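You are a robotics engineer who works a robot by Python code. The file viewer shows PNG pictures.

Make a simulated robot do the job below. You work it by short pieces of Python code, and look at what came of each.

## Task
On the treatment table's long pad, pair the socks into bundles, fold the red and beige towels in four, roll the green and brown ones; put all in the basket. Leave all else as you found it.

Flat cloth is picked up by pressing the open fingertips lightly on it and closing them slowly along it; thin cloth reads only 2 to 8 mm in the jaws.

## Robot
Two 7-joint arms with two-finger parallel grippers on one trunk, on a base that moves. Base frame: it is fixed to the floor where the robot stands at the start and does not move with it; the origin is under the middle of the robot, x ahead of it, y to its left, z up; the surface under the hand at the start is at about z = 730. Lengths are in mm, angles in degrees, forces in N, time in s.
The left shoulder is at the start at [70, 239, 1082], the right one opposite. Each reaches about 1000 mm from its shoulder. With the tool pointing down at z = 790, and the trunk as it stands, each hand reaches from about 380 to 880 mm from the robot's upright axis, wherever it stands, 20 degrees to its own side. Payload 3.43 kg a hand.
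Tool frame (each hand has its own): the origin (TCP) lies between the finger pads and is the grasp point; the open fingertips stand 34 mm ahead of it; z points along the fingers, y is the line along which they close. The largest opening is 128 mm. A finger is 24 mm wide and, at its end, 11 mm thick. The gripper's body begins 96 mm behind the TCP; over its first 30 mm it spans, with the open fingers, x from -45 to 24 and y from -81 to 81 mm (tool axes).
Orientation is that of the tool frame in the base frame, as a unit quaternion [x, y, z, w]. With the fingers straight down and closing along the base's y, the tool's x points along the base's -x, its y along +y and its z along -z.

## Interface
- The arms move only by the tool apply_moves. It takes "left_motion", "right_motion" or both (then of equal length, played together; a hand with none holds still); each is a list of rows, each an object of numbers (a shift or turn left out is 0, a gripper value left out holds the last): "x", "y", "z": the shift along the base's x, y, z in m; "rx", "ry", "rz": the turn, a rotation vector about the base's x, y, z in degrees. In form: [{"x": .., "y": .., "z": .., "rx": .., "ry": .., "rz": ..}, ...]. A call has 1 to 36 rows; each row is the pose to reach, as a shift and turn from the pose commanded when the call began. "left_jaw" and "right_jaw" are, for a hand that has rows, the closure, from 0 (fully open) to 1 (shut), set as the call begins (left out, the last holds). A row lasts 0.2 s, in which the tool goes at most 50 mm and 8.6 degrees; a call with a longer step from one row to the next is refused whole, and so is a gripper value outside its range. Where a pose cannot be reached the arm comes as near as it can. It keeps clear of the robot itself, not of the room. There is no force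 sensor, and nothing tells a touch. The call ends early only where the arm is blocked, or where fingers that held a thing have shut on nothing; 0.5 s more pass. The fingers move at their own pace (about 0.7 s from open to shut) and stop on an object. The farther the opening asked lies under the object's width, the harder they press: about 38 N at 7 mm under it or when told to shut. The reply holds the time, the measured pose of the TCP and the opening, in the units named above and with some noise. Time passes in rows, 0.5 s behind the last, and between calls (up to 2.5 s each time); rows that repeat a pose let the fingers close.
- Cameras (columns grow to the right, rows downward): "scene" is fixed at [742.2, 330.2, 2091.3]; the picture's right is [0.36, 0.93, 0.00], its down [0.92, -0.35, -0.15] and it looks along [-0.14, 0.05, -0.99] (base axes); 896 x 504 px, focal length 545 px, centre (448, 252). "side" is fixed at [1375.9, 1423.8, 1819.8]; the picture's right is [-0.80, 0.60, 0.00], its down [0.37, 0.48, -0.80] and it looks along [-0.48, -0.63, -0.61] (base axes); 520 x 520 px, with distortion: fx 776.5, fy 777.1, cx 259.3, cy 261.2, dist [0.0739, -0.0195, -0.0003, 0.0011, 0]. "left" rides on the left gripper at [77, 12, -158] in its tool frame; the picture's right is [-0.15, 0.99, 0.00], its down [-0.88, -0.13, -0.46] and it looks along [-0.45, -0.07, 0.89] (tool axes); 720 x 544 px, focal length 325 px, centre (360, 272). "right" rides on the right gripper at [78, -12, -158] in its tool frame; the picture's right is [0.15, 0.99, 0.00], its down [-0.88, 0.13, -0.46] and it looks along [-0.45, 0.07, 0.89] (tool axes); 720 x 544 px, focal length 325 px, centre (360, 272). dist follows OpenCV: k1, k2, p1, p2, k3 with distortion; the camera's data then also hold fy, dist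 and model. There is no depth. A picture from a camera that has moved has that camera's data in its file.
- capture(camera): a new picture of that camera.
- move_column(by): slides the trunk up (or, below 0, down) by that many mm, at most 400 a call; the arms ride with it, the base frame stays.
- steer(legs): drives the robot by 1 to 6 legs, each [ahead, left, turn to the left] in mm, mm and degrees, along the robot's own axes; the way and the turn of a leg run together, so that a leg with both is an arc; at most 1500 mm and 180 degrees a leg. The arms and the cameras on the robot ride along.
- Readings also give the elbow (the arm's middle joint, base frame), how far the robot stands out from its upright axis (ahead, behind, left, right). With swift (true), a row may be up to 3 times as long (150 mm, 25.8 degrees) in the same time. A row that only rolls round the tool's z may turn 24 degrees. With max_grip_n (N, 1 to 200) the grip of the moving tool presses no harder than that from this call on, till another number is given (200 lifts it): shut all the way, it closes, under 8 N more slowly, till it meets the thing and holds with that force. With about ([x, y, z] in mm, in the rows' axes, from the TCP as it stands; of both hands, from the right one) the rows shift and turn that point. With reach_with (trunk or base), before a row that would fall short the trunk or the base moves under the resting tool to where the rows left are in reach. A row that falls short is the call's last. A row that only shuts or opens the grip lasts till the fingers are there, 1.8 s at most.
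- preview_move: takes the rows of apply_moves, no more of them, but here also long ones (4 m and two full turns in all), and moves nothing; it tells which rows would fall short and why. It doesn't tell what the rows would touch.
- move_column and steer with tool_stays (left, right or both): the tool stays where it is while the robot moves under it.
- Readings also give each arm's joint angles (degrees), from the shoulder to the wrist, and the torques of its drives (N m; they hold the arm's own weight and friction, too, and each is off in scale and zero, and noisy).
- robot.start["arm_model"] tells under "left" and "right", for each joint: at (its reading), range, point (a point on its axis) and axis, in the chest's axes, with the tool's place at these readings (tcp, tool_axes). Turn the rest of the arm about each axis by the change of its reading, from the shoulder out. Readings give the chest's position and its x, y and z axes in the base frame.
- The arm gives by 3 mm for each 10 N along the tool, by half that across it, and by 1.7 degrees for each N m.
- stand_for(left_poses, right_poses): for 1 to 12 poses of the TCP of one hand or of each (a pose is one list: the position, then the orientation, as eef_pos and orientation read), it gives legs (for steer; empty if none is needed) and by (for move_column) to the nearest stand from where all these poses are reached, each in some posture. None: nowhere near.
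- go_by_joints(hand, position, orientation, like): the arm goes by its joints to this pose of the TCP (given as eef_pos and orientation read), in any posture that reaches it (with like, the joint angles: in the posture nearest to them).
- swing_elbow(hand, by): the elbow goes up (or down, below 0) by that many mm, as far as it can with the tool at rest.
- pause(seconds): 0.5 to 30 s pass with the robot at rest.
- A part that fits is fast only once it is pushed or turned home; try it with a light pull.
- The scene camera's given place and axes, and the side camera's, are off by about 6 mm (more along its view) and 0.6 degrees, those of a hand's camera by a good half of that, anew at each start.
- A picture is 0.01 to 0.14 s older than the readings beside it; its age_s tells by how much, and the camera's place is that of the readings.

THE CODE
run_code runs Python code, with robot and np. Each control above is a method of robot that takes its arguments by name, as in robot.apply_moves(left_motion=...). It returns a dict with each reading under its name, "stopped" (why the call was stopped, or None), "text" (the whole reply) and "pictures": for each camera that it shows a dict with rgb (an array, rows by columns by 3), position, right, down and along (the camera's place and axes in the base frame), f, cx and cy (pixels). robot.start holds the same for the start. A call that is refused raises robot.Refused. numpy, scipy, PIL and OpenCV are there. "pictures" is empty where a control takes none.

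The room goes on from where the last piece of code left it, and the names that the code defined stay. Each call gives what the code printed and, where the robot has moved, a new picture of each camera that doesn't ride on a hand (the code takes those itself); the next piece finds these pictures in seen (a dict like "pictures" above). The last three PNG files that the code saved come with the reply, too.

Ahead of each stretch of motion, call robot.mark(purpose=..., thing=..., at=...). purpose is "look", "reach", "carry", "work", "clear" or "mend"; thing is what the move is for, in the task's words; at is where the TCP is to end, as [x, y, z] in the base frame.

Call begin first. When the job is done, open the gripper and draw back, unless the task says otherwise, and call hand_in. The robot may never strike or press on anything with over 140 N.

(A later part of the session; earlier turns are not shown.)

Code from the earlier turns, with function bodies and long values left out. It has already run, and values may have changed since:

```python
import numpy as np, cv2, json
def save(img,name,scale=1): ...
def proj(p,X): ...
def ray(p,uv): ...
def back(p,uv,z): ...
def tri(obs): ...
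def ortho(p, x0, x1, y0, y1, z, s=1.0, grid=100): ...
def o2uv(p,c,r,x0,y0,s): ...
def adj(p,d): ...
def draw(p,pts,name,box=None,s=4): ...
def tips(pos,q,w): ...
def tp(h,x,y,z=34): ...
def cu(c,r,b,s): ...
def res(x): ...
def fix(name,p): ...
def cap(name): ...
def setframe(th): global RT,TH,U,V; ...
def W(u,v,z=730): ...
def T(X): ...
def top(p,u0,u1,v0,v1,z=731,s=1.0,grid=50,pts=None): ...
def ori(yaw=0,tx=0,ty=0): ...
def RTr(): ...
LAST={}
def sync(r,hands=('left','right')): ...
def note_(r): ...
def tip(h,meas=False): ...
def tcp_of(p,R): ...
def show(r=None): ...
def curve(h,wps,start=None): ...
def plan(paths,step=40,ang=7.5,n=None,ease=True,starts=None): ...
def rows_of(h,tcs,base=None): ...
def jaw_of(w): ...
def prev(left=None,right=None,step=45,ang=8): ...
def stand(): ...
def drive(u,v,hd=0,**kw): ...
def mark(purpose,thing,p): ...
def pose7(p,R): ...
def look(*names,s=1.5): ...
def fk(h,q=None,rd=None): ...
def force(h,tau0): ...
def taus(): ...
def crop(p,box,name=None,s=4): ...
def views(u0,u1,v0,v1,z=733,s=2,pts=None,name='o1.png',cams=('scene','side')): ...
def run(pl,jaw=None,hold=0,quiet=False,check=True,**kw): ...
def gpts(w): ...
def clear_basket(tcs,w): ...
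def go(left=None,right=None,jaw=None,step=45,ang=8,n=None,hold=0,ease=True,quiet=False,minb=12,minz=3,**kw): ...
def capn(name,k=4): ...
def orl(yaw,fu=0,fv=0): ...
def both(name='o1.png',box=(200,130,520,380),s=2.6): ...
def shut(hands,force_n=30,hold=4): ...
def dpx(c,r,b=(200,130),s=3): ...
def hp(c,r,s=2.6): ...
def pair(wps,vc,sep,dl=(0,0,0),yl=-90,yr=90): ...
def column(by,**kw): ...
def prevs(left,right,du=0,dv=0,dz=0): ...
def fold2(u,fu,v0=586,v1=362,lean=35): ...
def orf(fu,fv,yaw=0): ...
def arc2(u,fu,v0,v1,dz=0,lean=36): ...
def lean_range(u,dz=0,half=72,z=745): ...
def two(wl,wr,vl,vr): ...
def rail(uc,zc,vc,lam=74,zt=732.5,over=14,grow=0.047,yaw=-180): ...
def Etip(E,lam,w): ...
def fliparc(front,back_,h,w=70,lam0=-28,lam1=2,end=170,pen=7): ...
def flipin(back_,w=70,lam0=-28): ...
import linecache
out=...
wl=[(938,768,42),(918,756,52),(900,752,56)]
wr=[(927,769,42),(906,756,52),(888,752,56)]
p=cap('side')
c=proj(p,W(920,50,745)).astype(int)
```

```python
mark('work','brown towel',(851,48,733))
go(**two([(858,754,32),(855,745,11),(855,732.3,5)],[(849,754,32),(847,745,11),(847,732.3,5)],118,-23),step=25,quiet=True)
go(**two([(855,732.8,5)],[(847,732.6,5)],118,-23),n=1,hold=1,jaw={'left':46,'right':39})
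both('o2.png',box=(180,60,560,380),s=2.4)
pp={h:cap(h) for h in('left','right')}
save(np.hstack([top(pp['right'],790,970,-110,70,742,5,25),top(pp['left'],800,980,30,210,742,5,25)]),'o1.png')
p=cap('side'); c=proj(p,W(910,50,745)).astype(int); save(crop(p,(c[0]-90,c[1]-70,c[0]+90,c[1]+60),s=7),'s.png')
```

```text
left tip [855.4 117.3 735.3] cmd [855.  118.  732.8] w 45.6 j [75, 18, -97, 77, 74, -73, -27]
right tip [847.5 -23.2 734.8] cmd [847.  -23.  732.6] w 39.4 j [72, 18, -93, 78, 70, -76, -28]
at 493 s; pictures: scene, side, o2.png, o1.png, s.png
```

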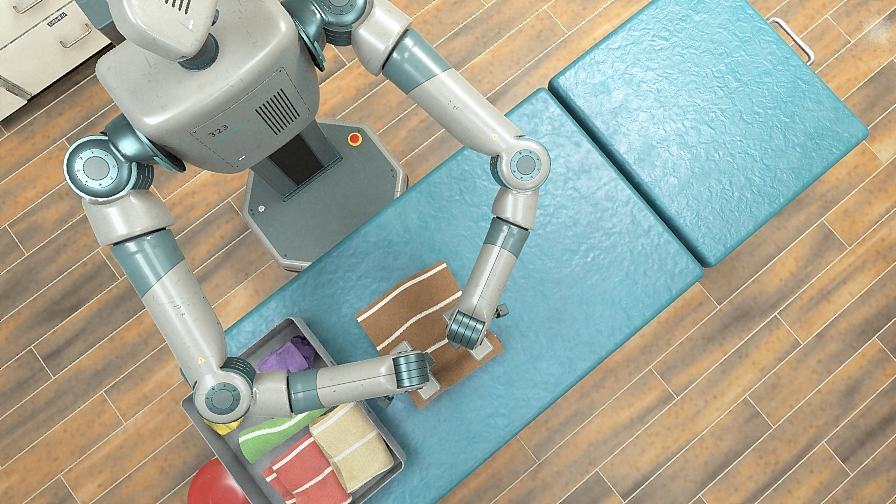

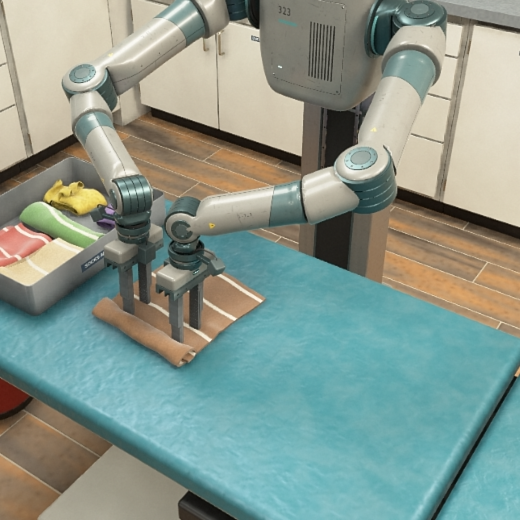

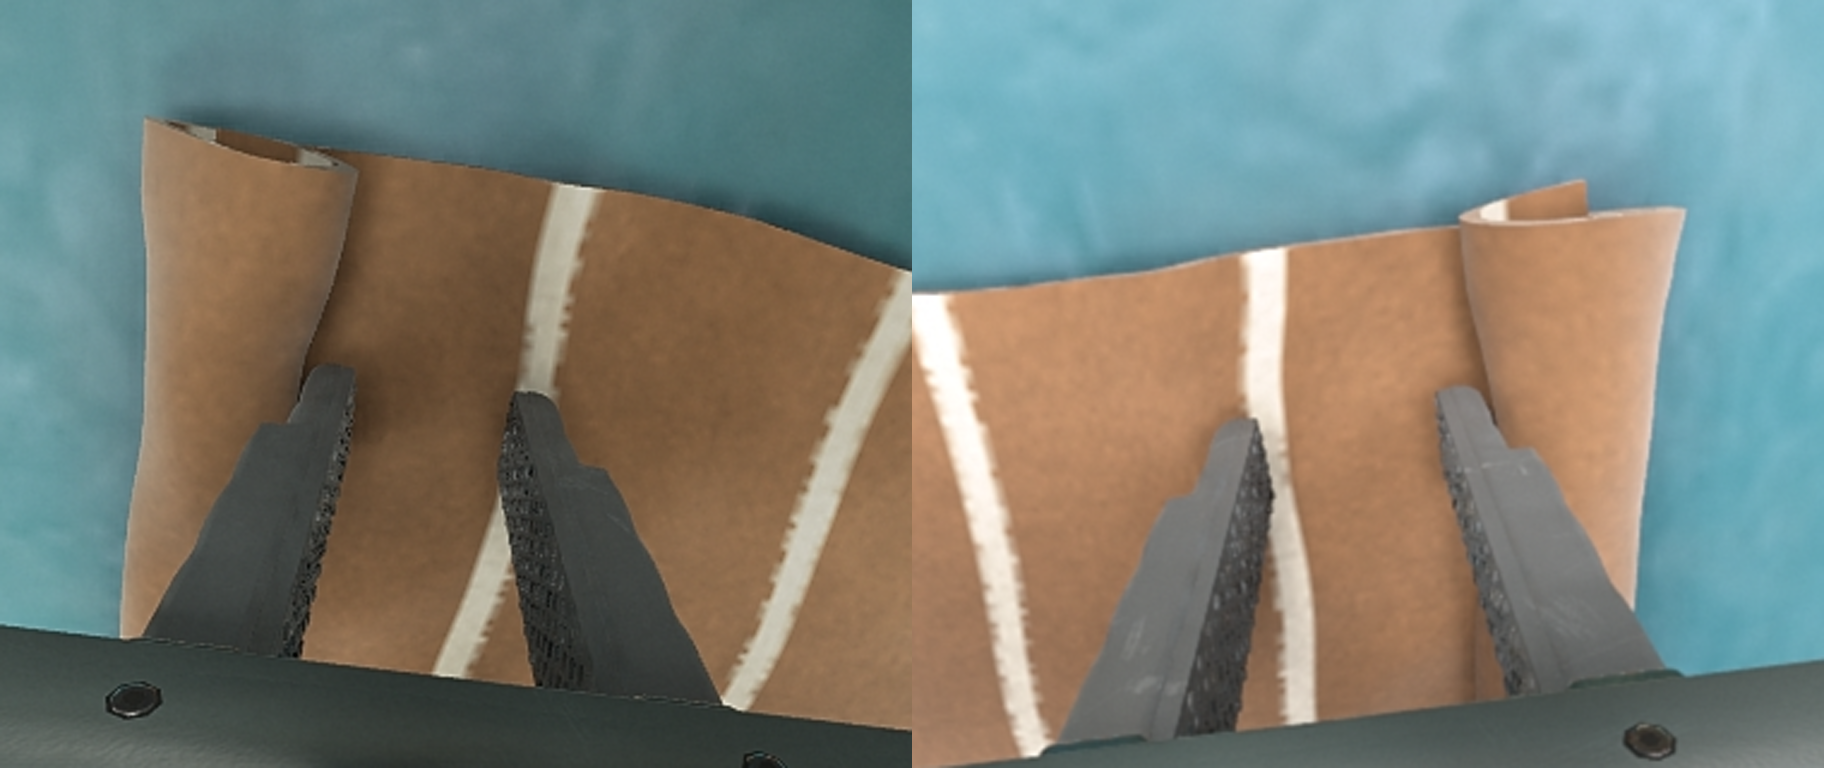

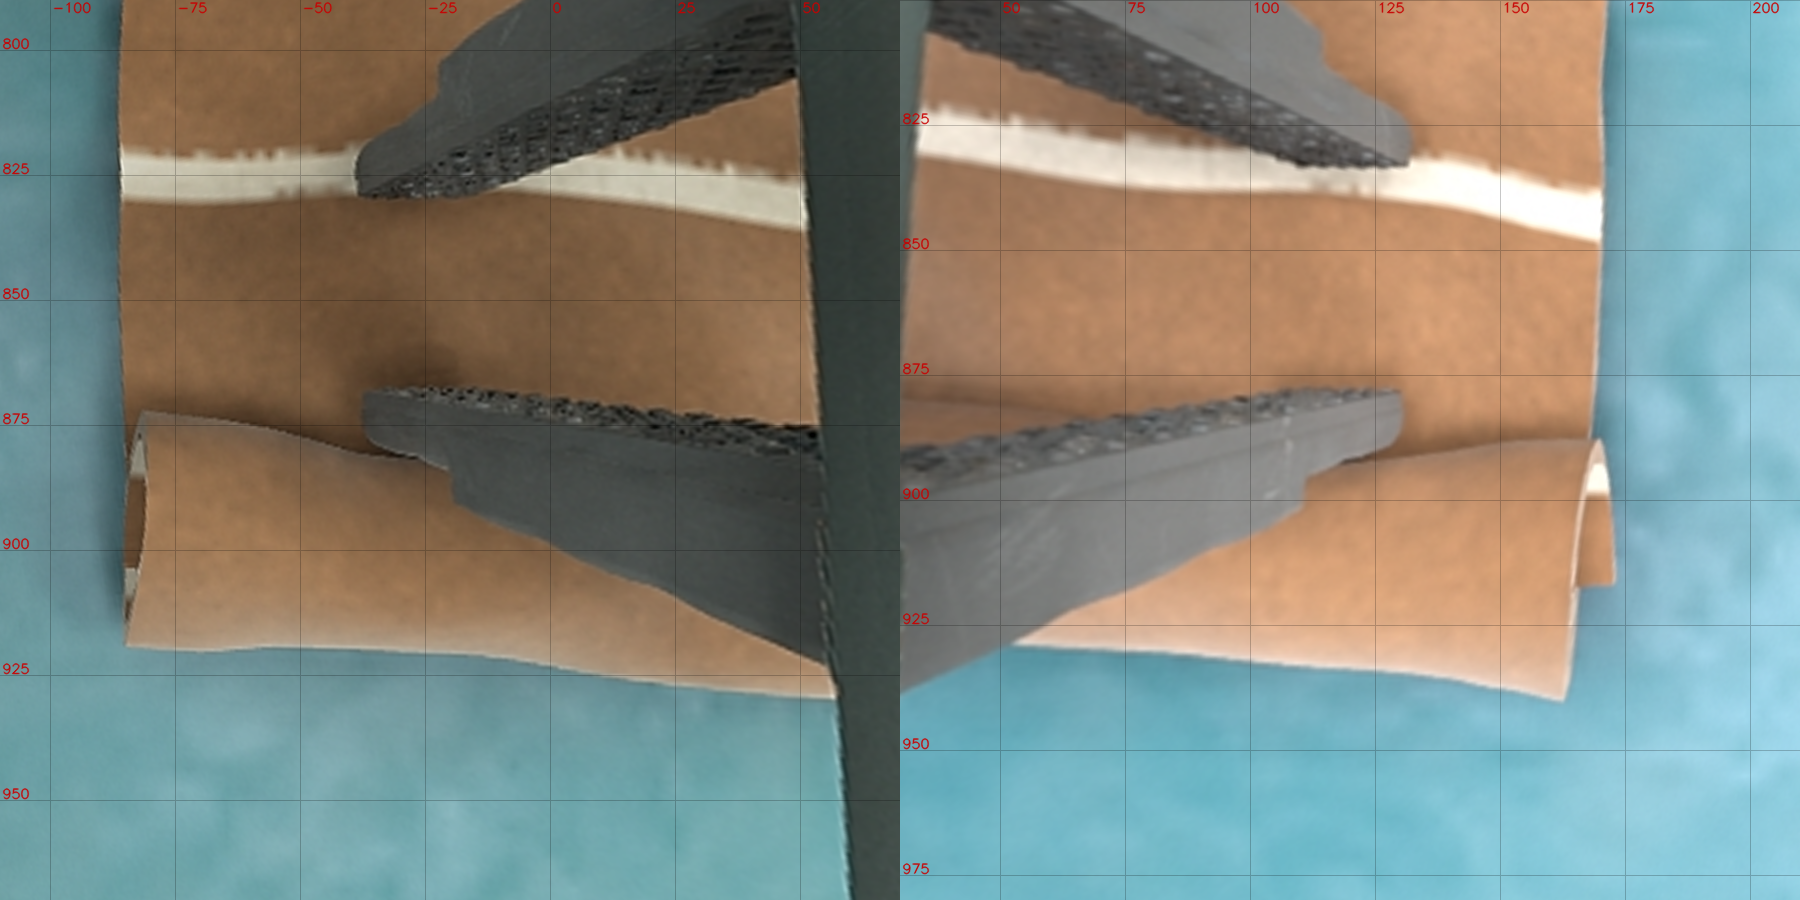

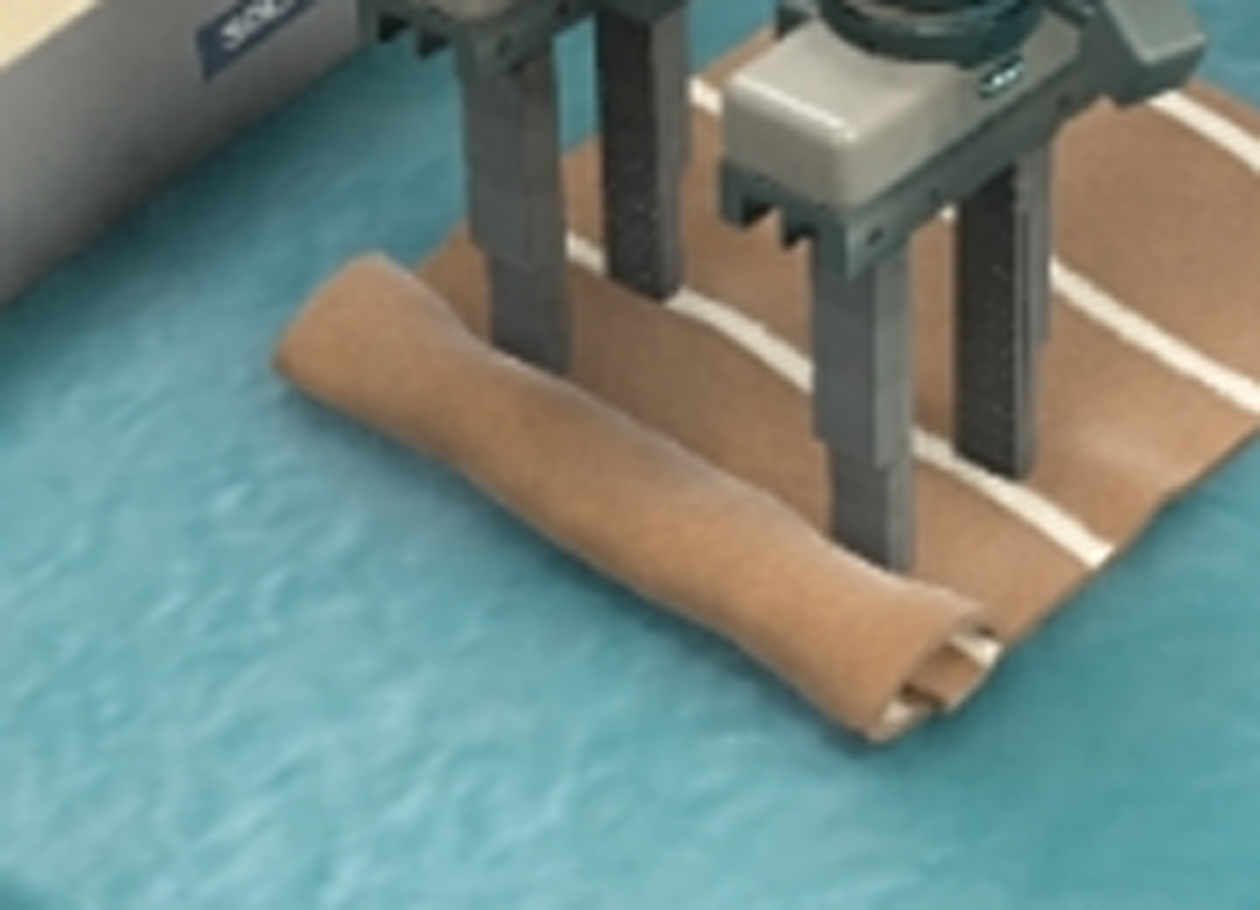

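```python
def app(uL,uR,lean,z):
    return dict(left=[((851,118,748),orl(-90,5)),((868,118,770),orl(-91,2)),((uL-6,118,772),orl(-93,lean+2)),((uL+2,118,752),orl(-94,lean)),((uL,118,z),orl(-94,lean))],
                right=[((843,-23,748),orl(90,5)),((858,-23,770),orl(89,2)),((uR-6,-23,772),orl(87,lean+2)),((uR+2,-23,752),orl(86,lean)),((uR,-23,z),orl(86,lean))])
for l in(-10,-8,-6): prev(**app(926,913,l,733),step=30)
print(LAST['chest position'])
```

```text
7 rows; left hand would fall short: row 6, 7 (row 6: the arm is stretched; short by 8.0 mm and 1.0 degrees; the last pose is in reach with the trunk moved by -50.0 mm; with reach_with the robot looks for a place from which the rows are in reach)
6 rows; every row is in reach
6 rows; every row is in reach
[154.9, 101.3, 1211.1]
at 493 s; pictures: scene, side
```

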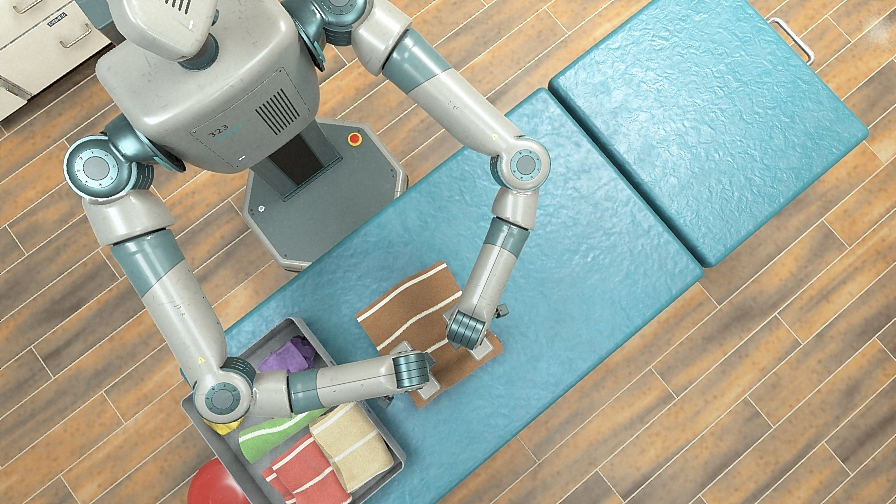

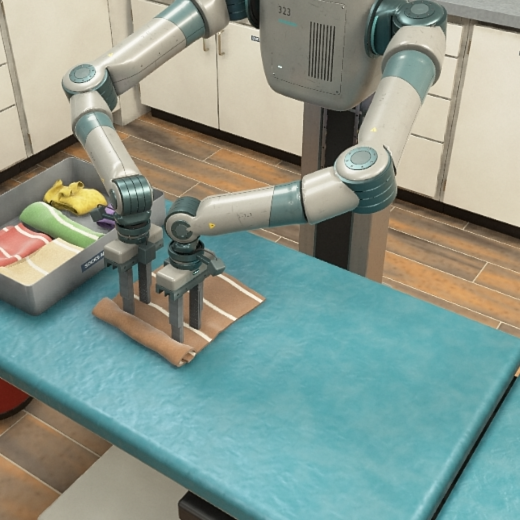

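```python
mark('reach','brown towel',(919,48,733))
go(left=[((853,118,748),orl(-90,5)),((868,118,770),orl(-91,2)),((908,118,776),orl(-93,-4)),((923,118,768),orl(-94,-7))],
   right=[((845,-23,748),orl(90,5)),((858,-23,770),orl(89,2)),((896,-23,776),orl(87,-5)),((911,-23,768),orl(86,-9))],jaw={'left':34,'right':34},step=30)
both('o2.png',box=(180,60,560,380),s=2.4)
pp={h:cap(h) for h in('left','right')}
save(np.hstack([top(pp['right'],790,970,-110,70,744,5,25),top(pp['left'],800,980,30,210,744,5,25)]),'o1.png')
p=cap('side'); c=proj(p,W(910,50,745)).astype(int); save(crop(p,(c[0]-90,c[1]-70,c[0]+90,c[1]+60),s=7),'s.png')
```

```text
left tip [923.9 117.9 767.8] cmd [923. 118. 768.] w 35.5 j [77, 4, -92, 38, 88, -83, -59]
right tip [911.2 -24.4 767.3] cmd [911. -23. 768.] w 34.3 j [76, 3, -88, 38, 84, -87, -52]
at 495 s; pictures: scene, side, o2.png, o1.png, s.png
```

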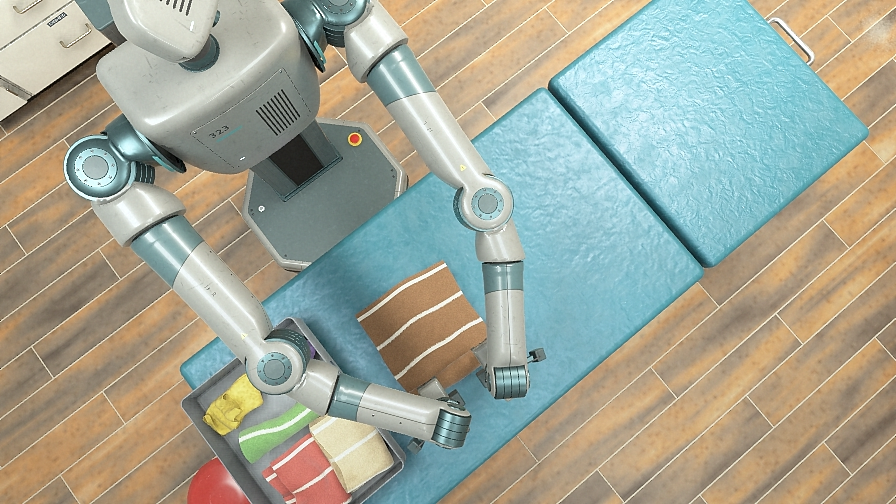

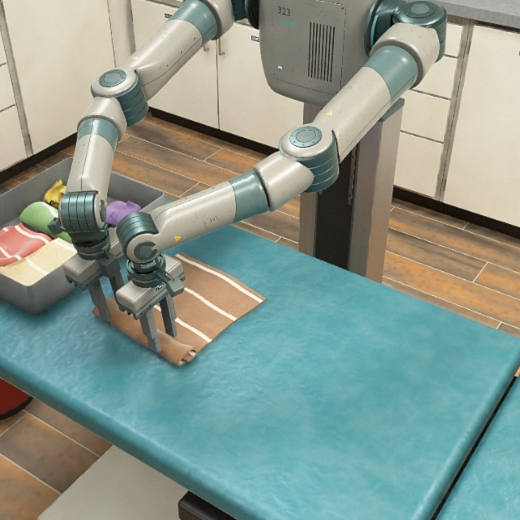

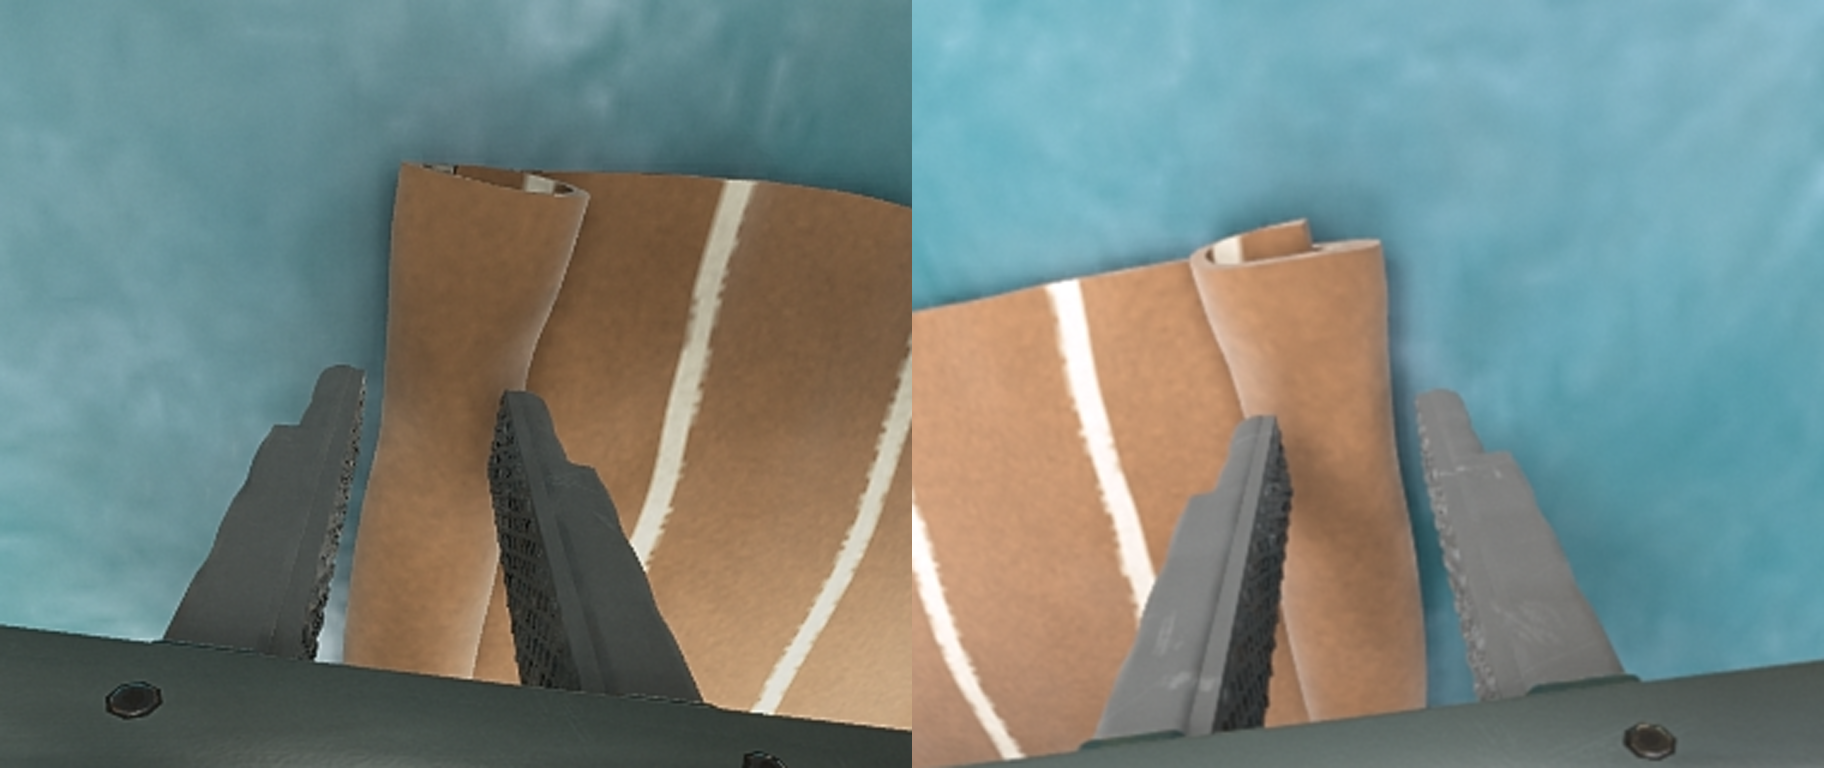

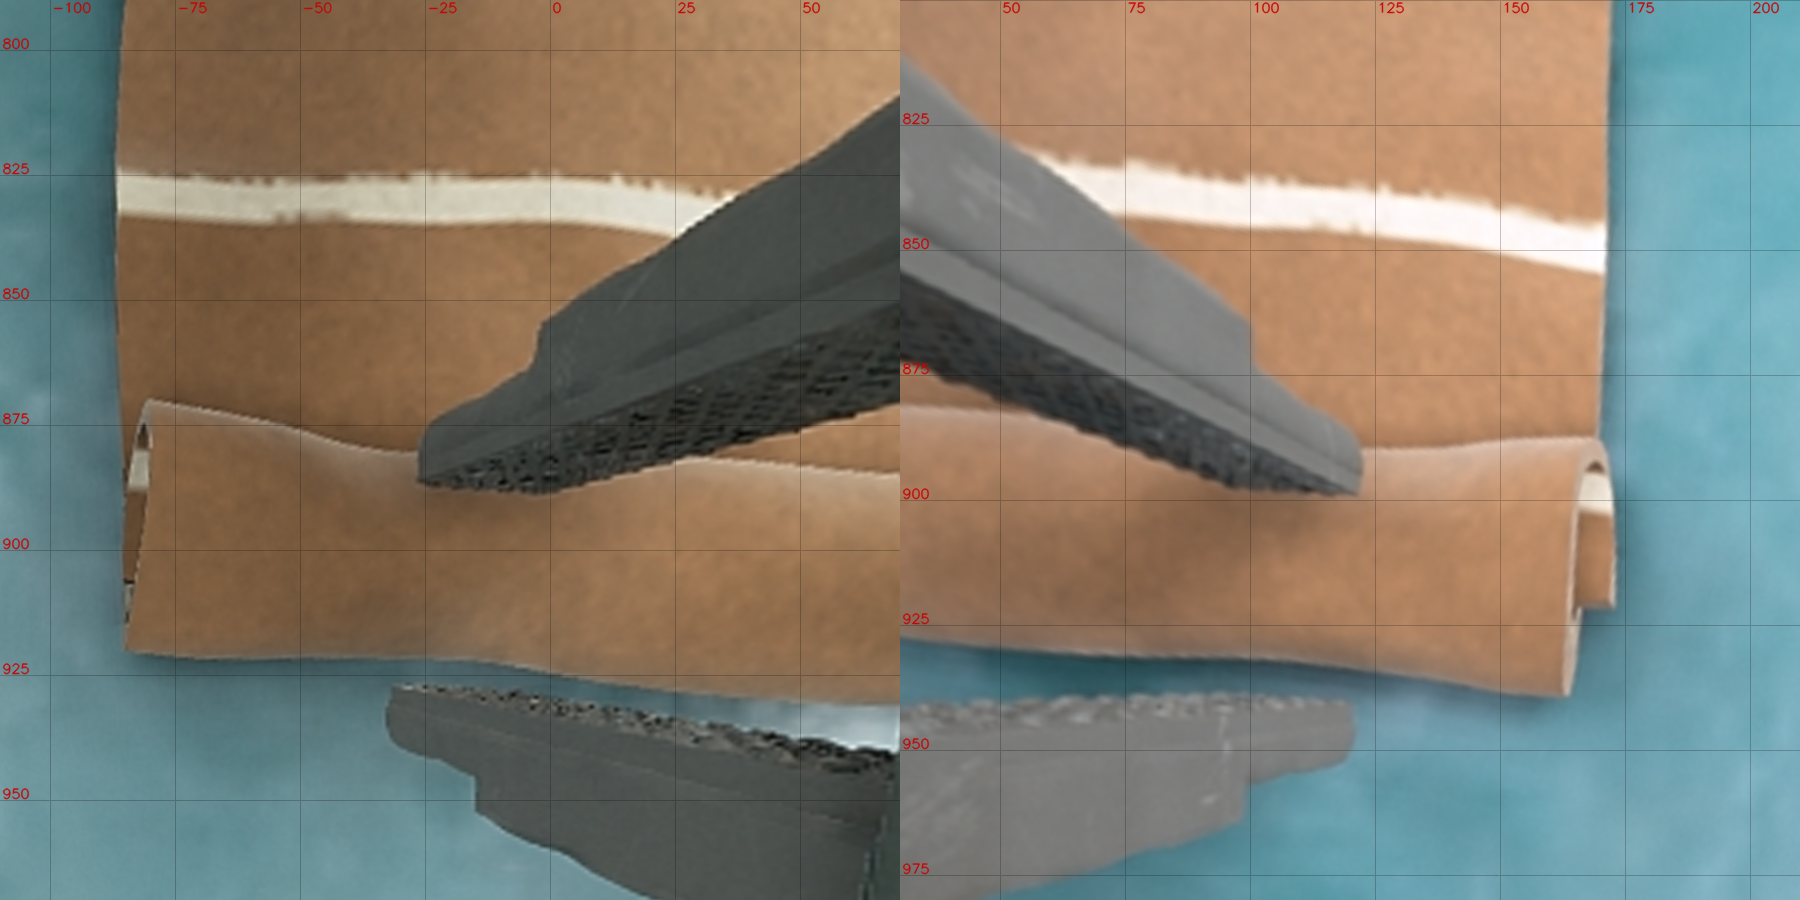

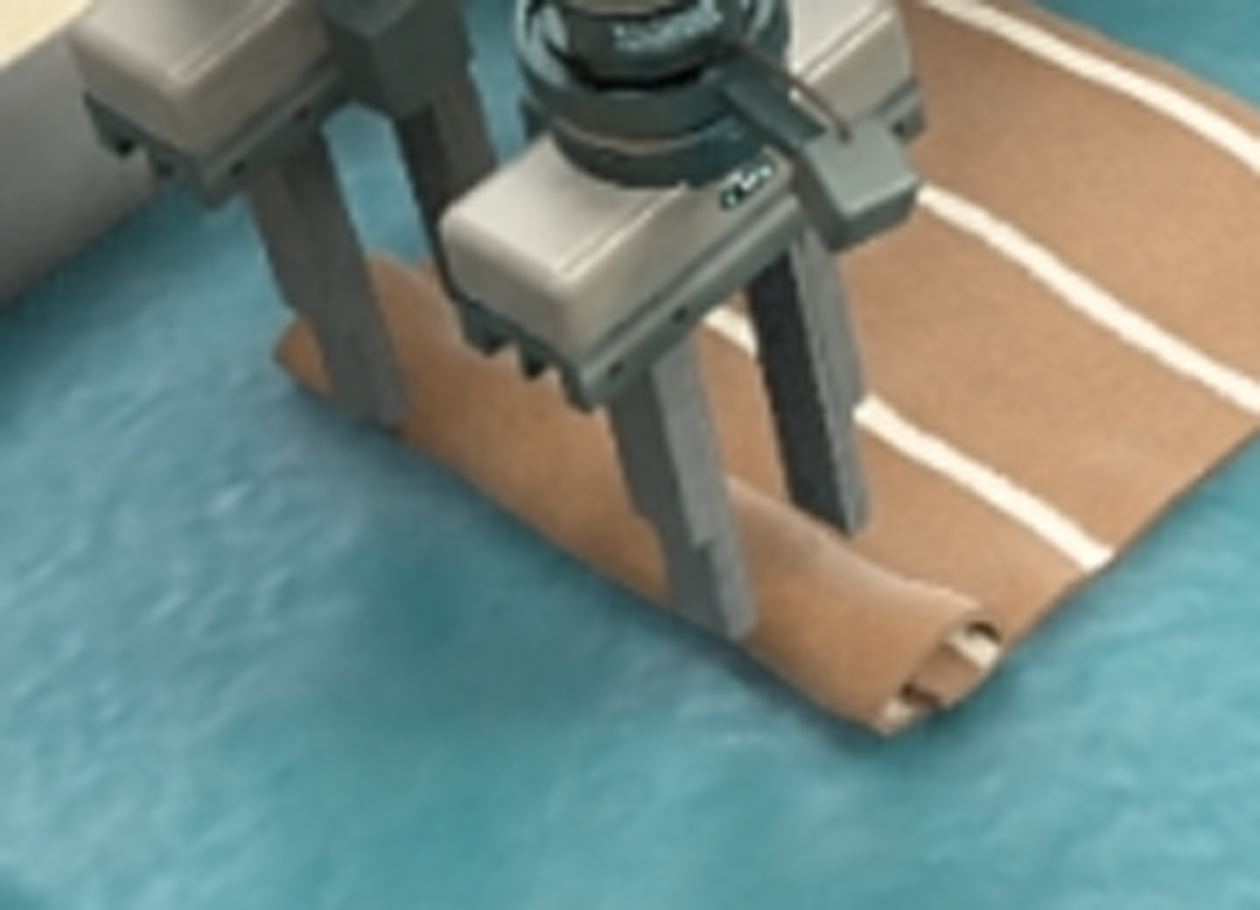

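```python
go(left=[((924.5,118,733.5),orl(-94,-7.5))],right=[((913.5,-22.5,733.3),orl(86,-9))],step=14)
a=np.hstack([crop(cap(h),(200,110,520,340),s=2.6) for h in('right','left')])
mark('work','brown towel',(919,48,733))
shut(['left','right'],force_n=20)
b=np.hstack([crop(cap(h),(200,110,520,340),s=2.6) for h in('right','left')])
save(np.vstack([a,b]),'o2.png')
pp={h:cap(h) for h in('left','right')}
save(np.hstack([top(pp['right'],790,970,-110,70,740,5,25),top(pp['left'],800,980,30,210,740,5,25)]),'o1.png')
p=cap('side'); c=proj(p,W(910,50,745)).astype(int); save(crop(p,(c[0]-90,c[1]-70,c[0]+90,c[1]+60),s=7),'s.png')
```

```text
left tip [925.  117.7 735.9] cmd [924.5 118.  733.5] w 35.9 j [74, 0, -92, 28, 88, -82, -65]
right tip [913.6 -23.  735. ] cmd [913.5 -22.5 733.3] w 34.3 j [73, -1, -87, 28, 84, -84, -57]
left tip [926.2 117.2 736.2] cmd [924.5 118.  733.5] w 4.7 j [74, -1, -92, 26, 88, -82, -66]
right tip [914.8 -22.4 737. ] cmd [913.5 -22.5 733.3] w 7.4 j [73, -1, -87, 28, 83, -84, -57]
at 500 s; pictures: scene, side, o2.png, o1.png, s.png
```

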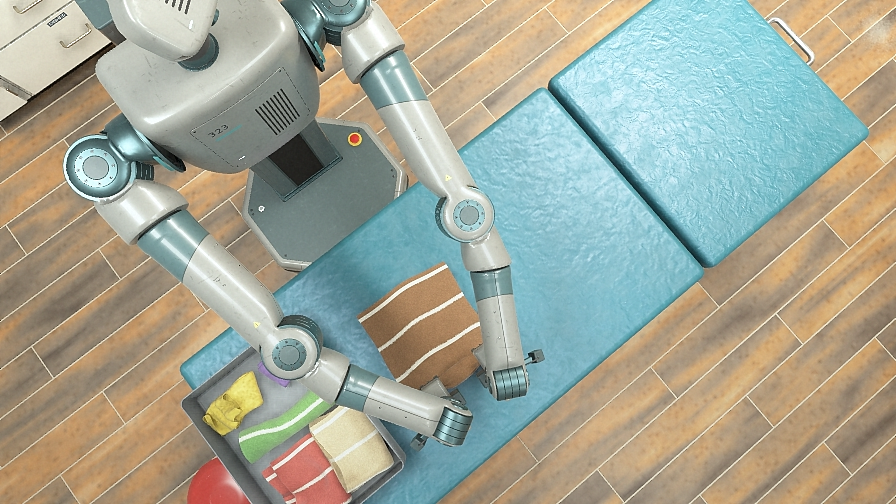

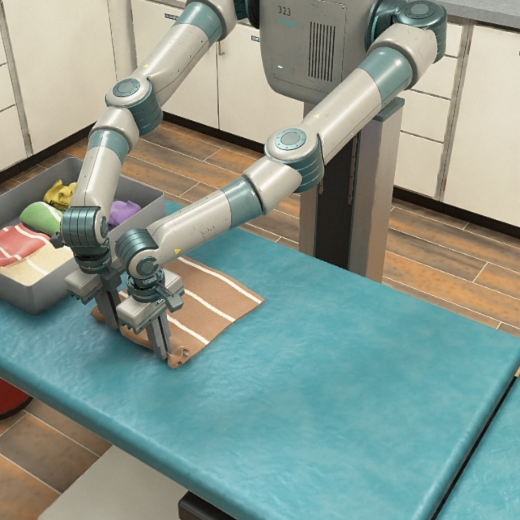

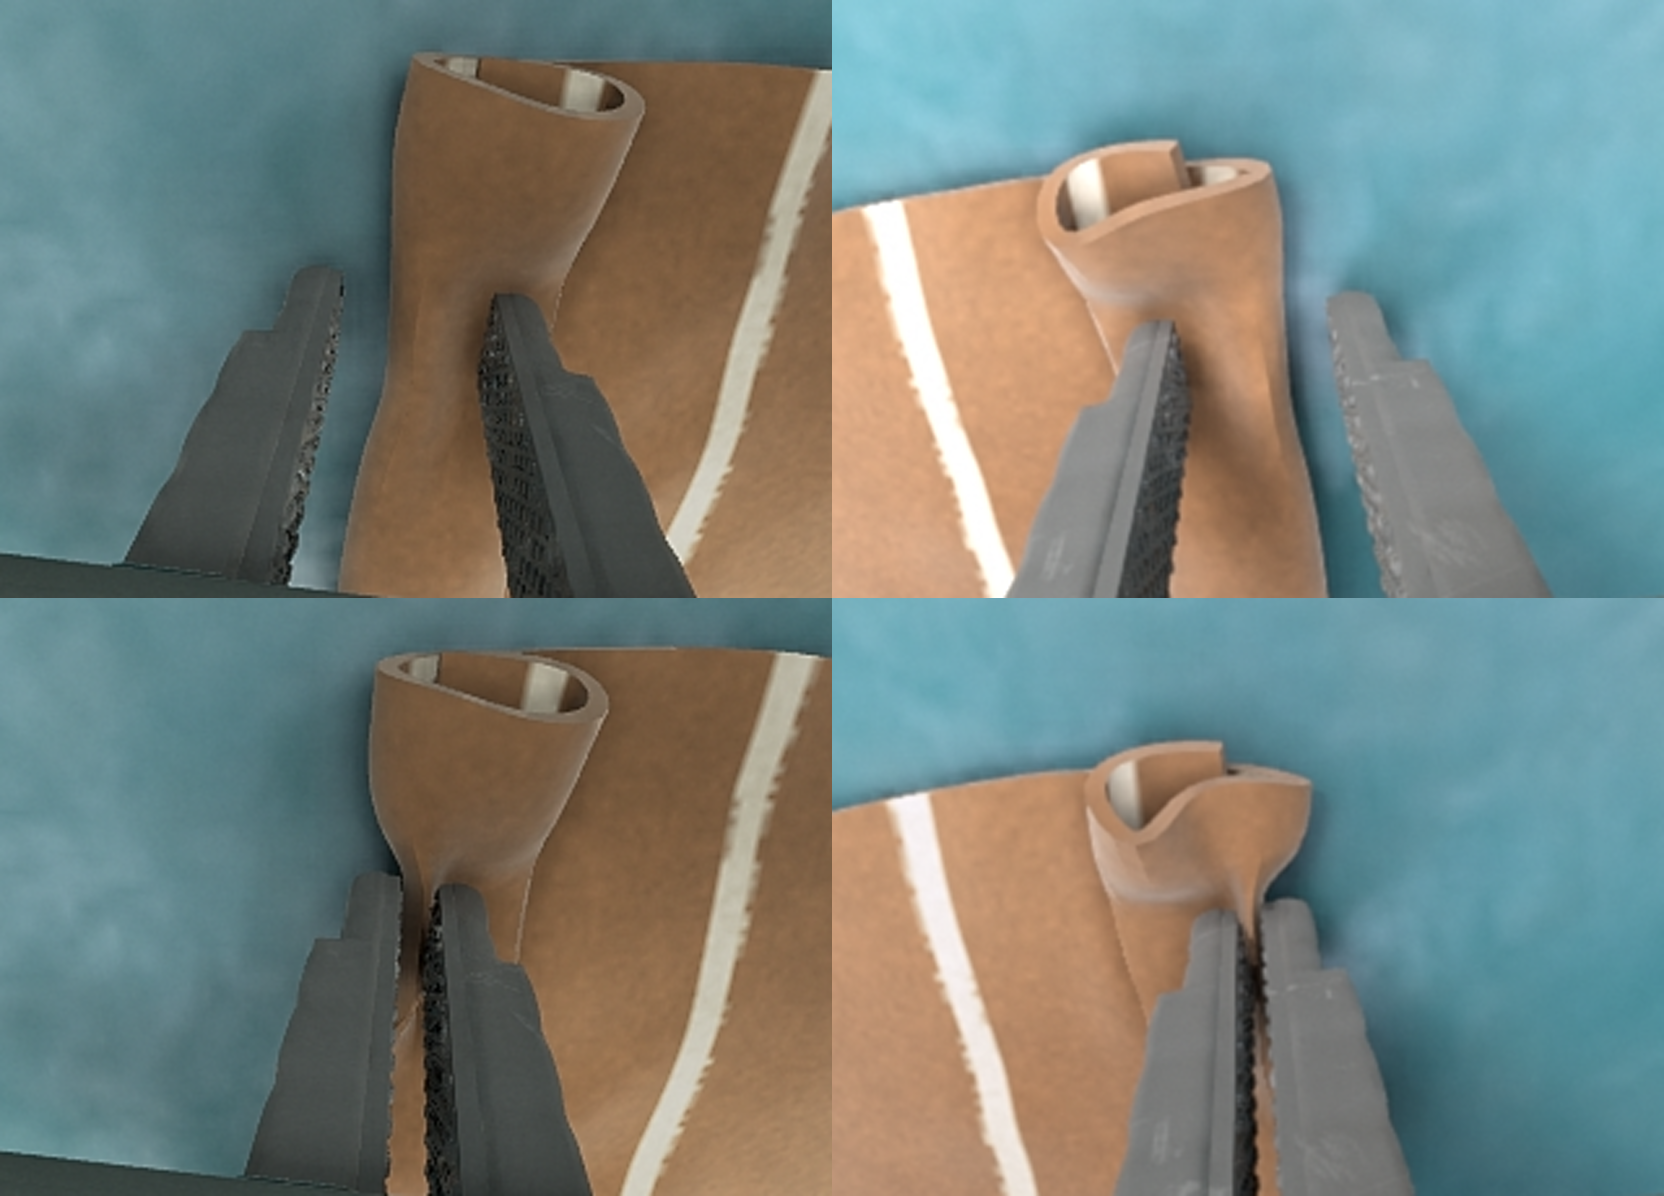

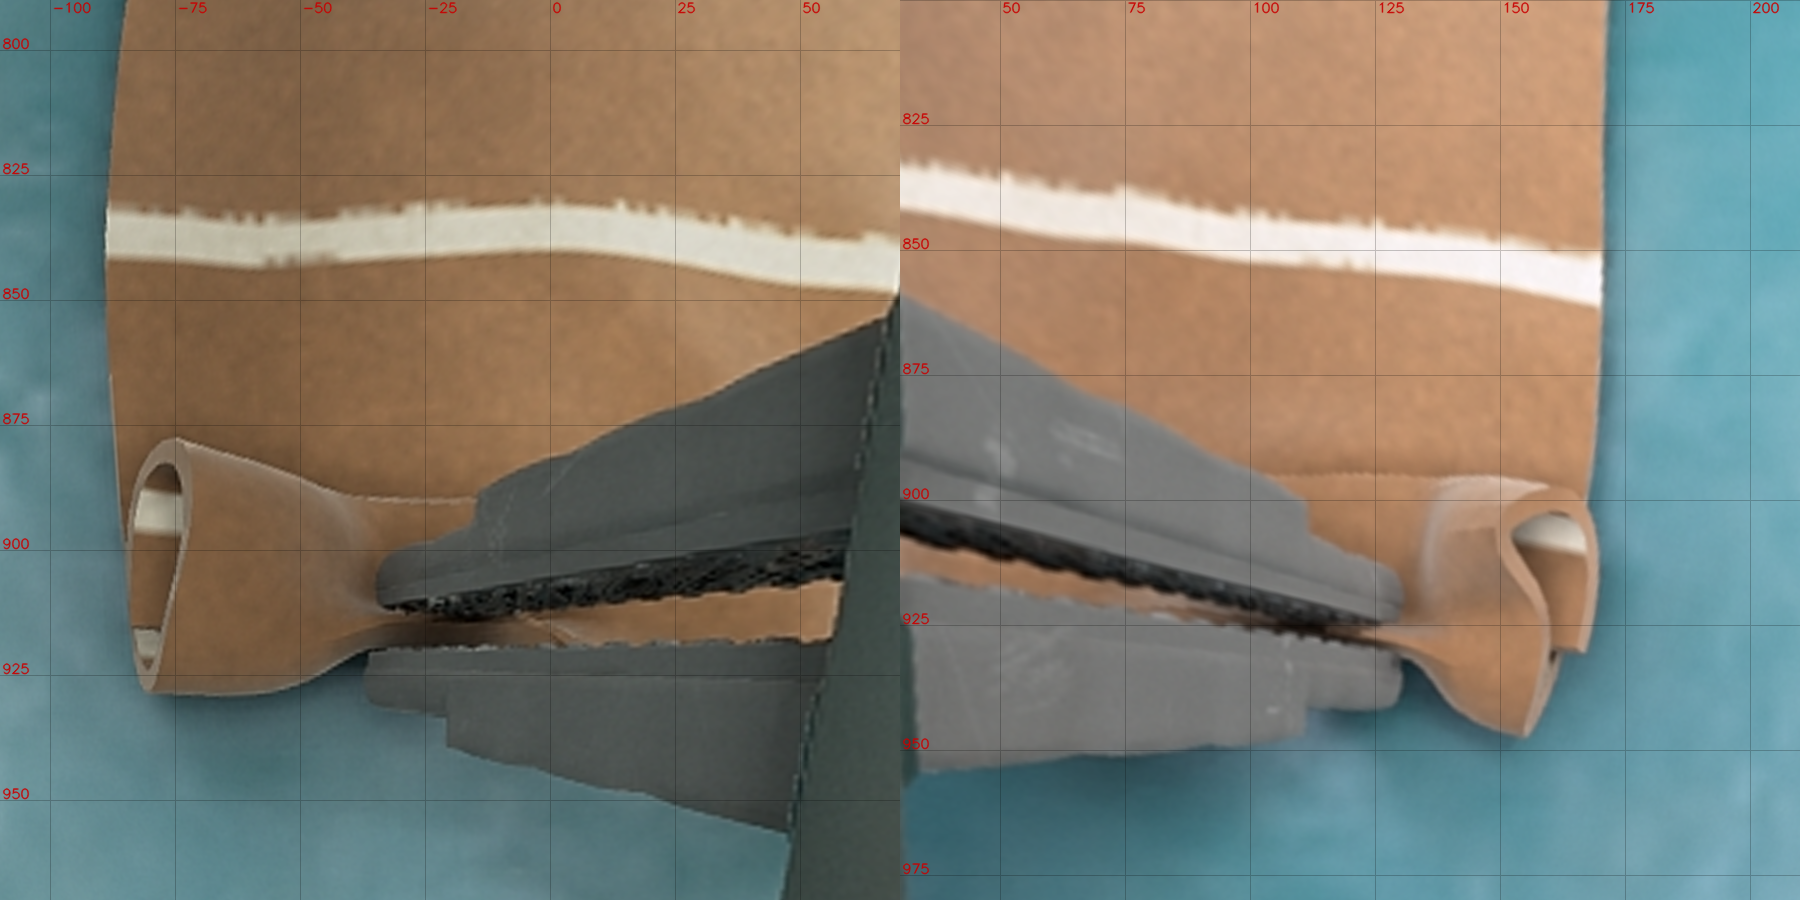

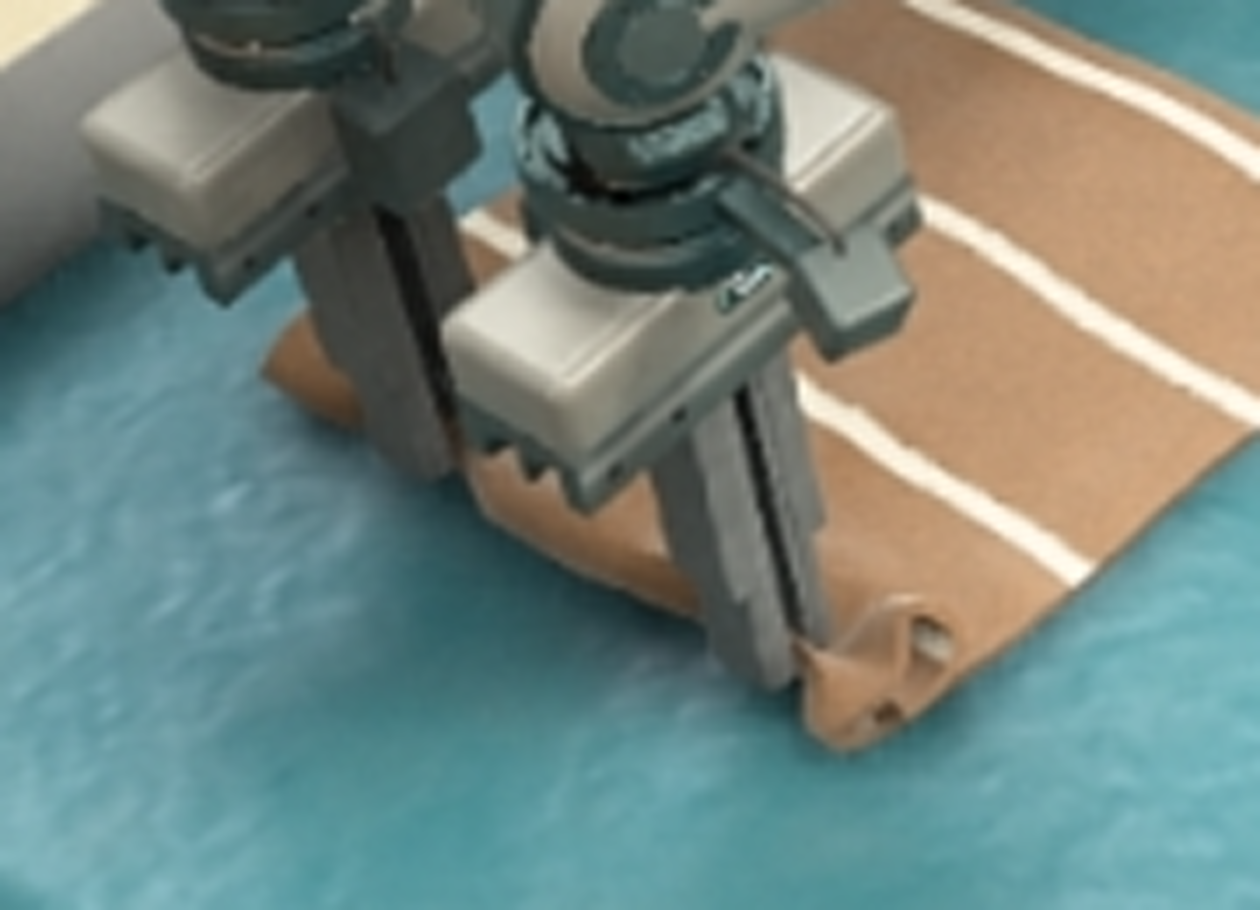

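```python
mark('work','brown towel',(858,48,753))
Lw=[((923,118,752),orl(-93,2)),((910,118,765),orl(-92,16)),((891,118,768),orl(-91,31)),((873,118,762),orl(-90,44)),((860,118,754),orl(-90,53))]
Rw=[((913,-23,750),orl(87,2)),((901,-23,761),orl(88,16)),((884,-23,764),orl(89,31)),((868,-23,759),orl(90,44)),((856,-23,753),orl(90,53))]
go(left=Lw,right=Rw,step=25,ang=8)
both('o2.png',box=(200,80,540,360),s=2.7)
views(760,960,-130,230,z=742,s=2.6,name='o1.png')
p=cap('side'); c=proj(p,W(870,50,745)).astype(int); save(crop(p,(c[0]-90,c[1]-70,c[0]+90,c[1]+60),s=7),'s.png')
```

```text
left tip [860.6 118.5 753.5] cmd [860. 118. 754.] w 4.3 j [68, 24, -110, 106, 7, -79, 18]
right tip [855.3 -23.8 752.6] cmd [856. -23. 753.] w 4.7 j [65, 24, -106, 106, 5, -79, 14]
at 503 s; pictures: scene, side, o2.png, o1.png, s.png
```

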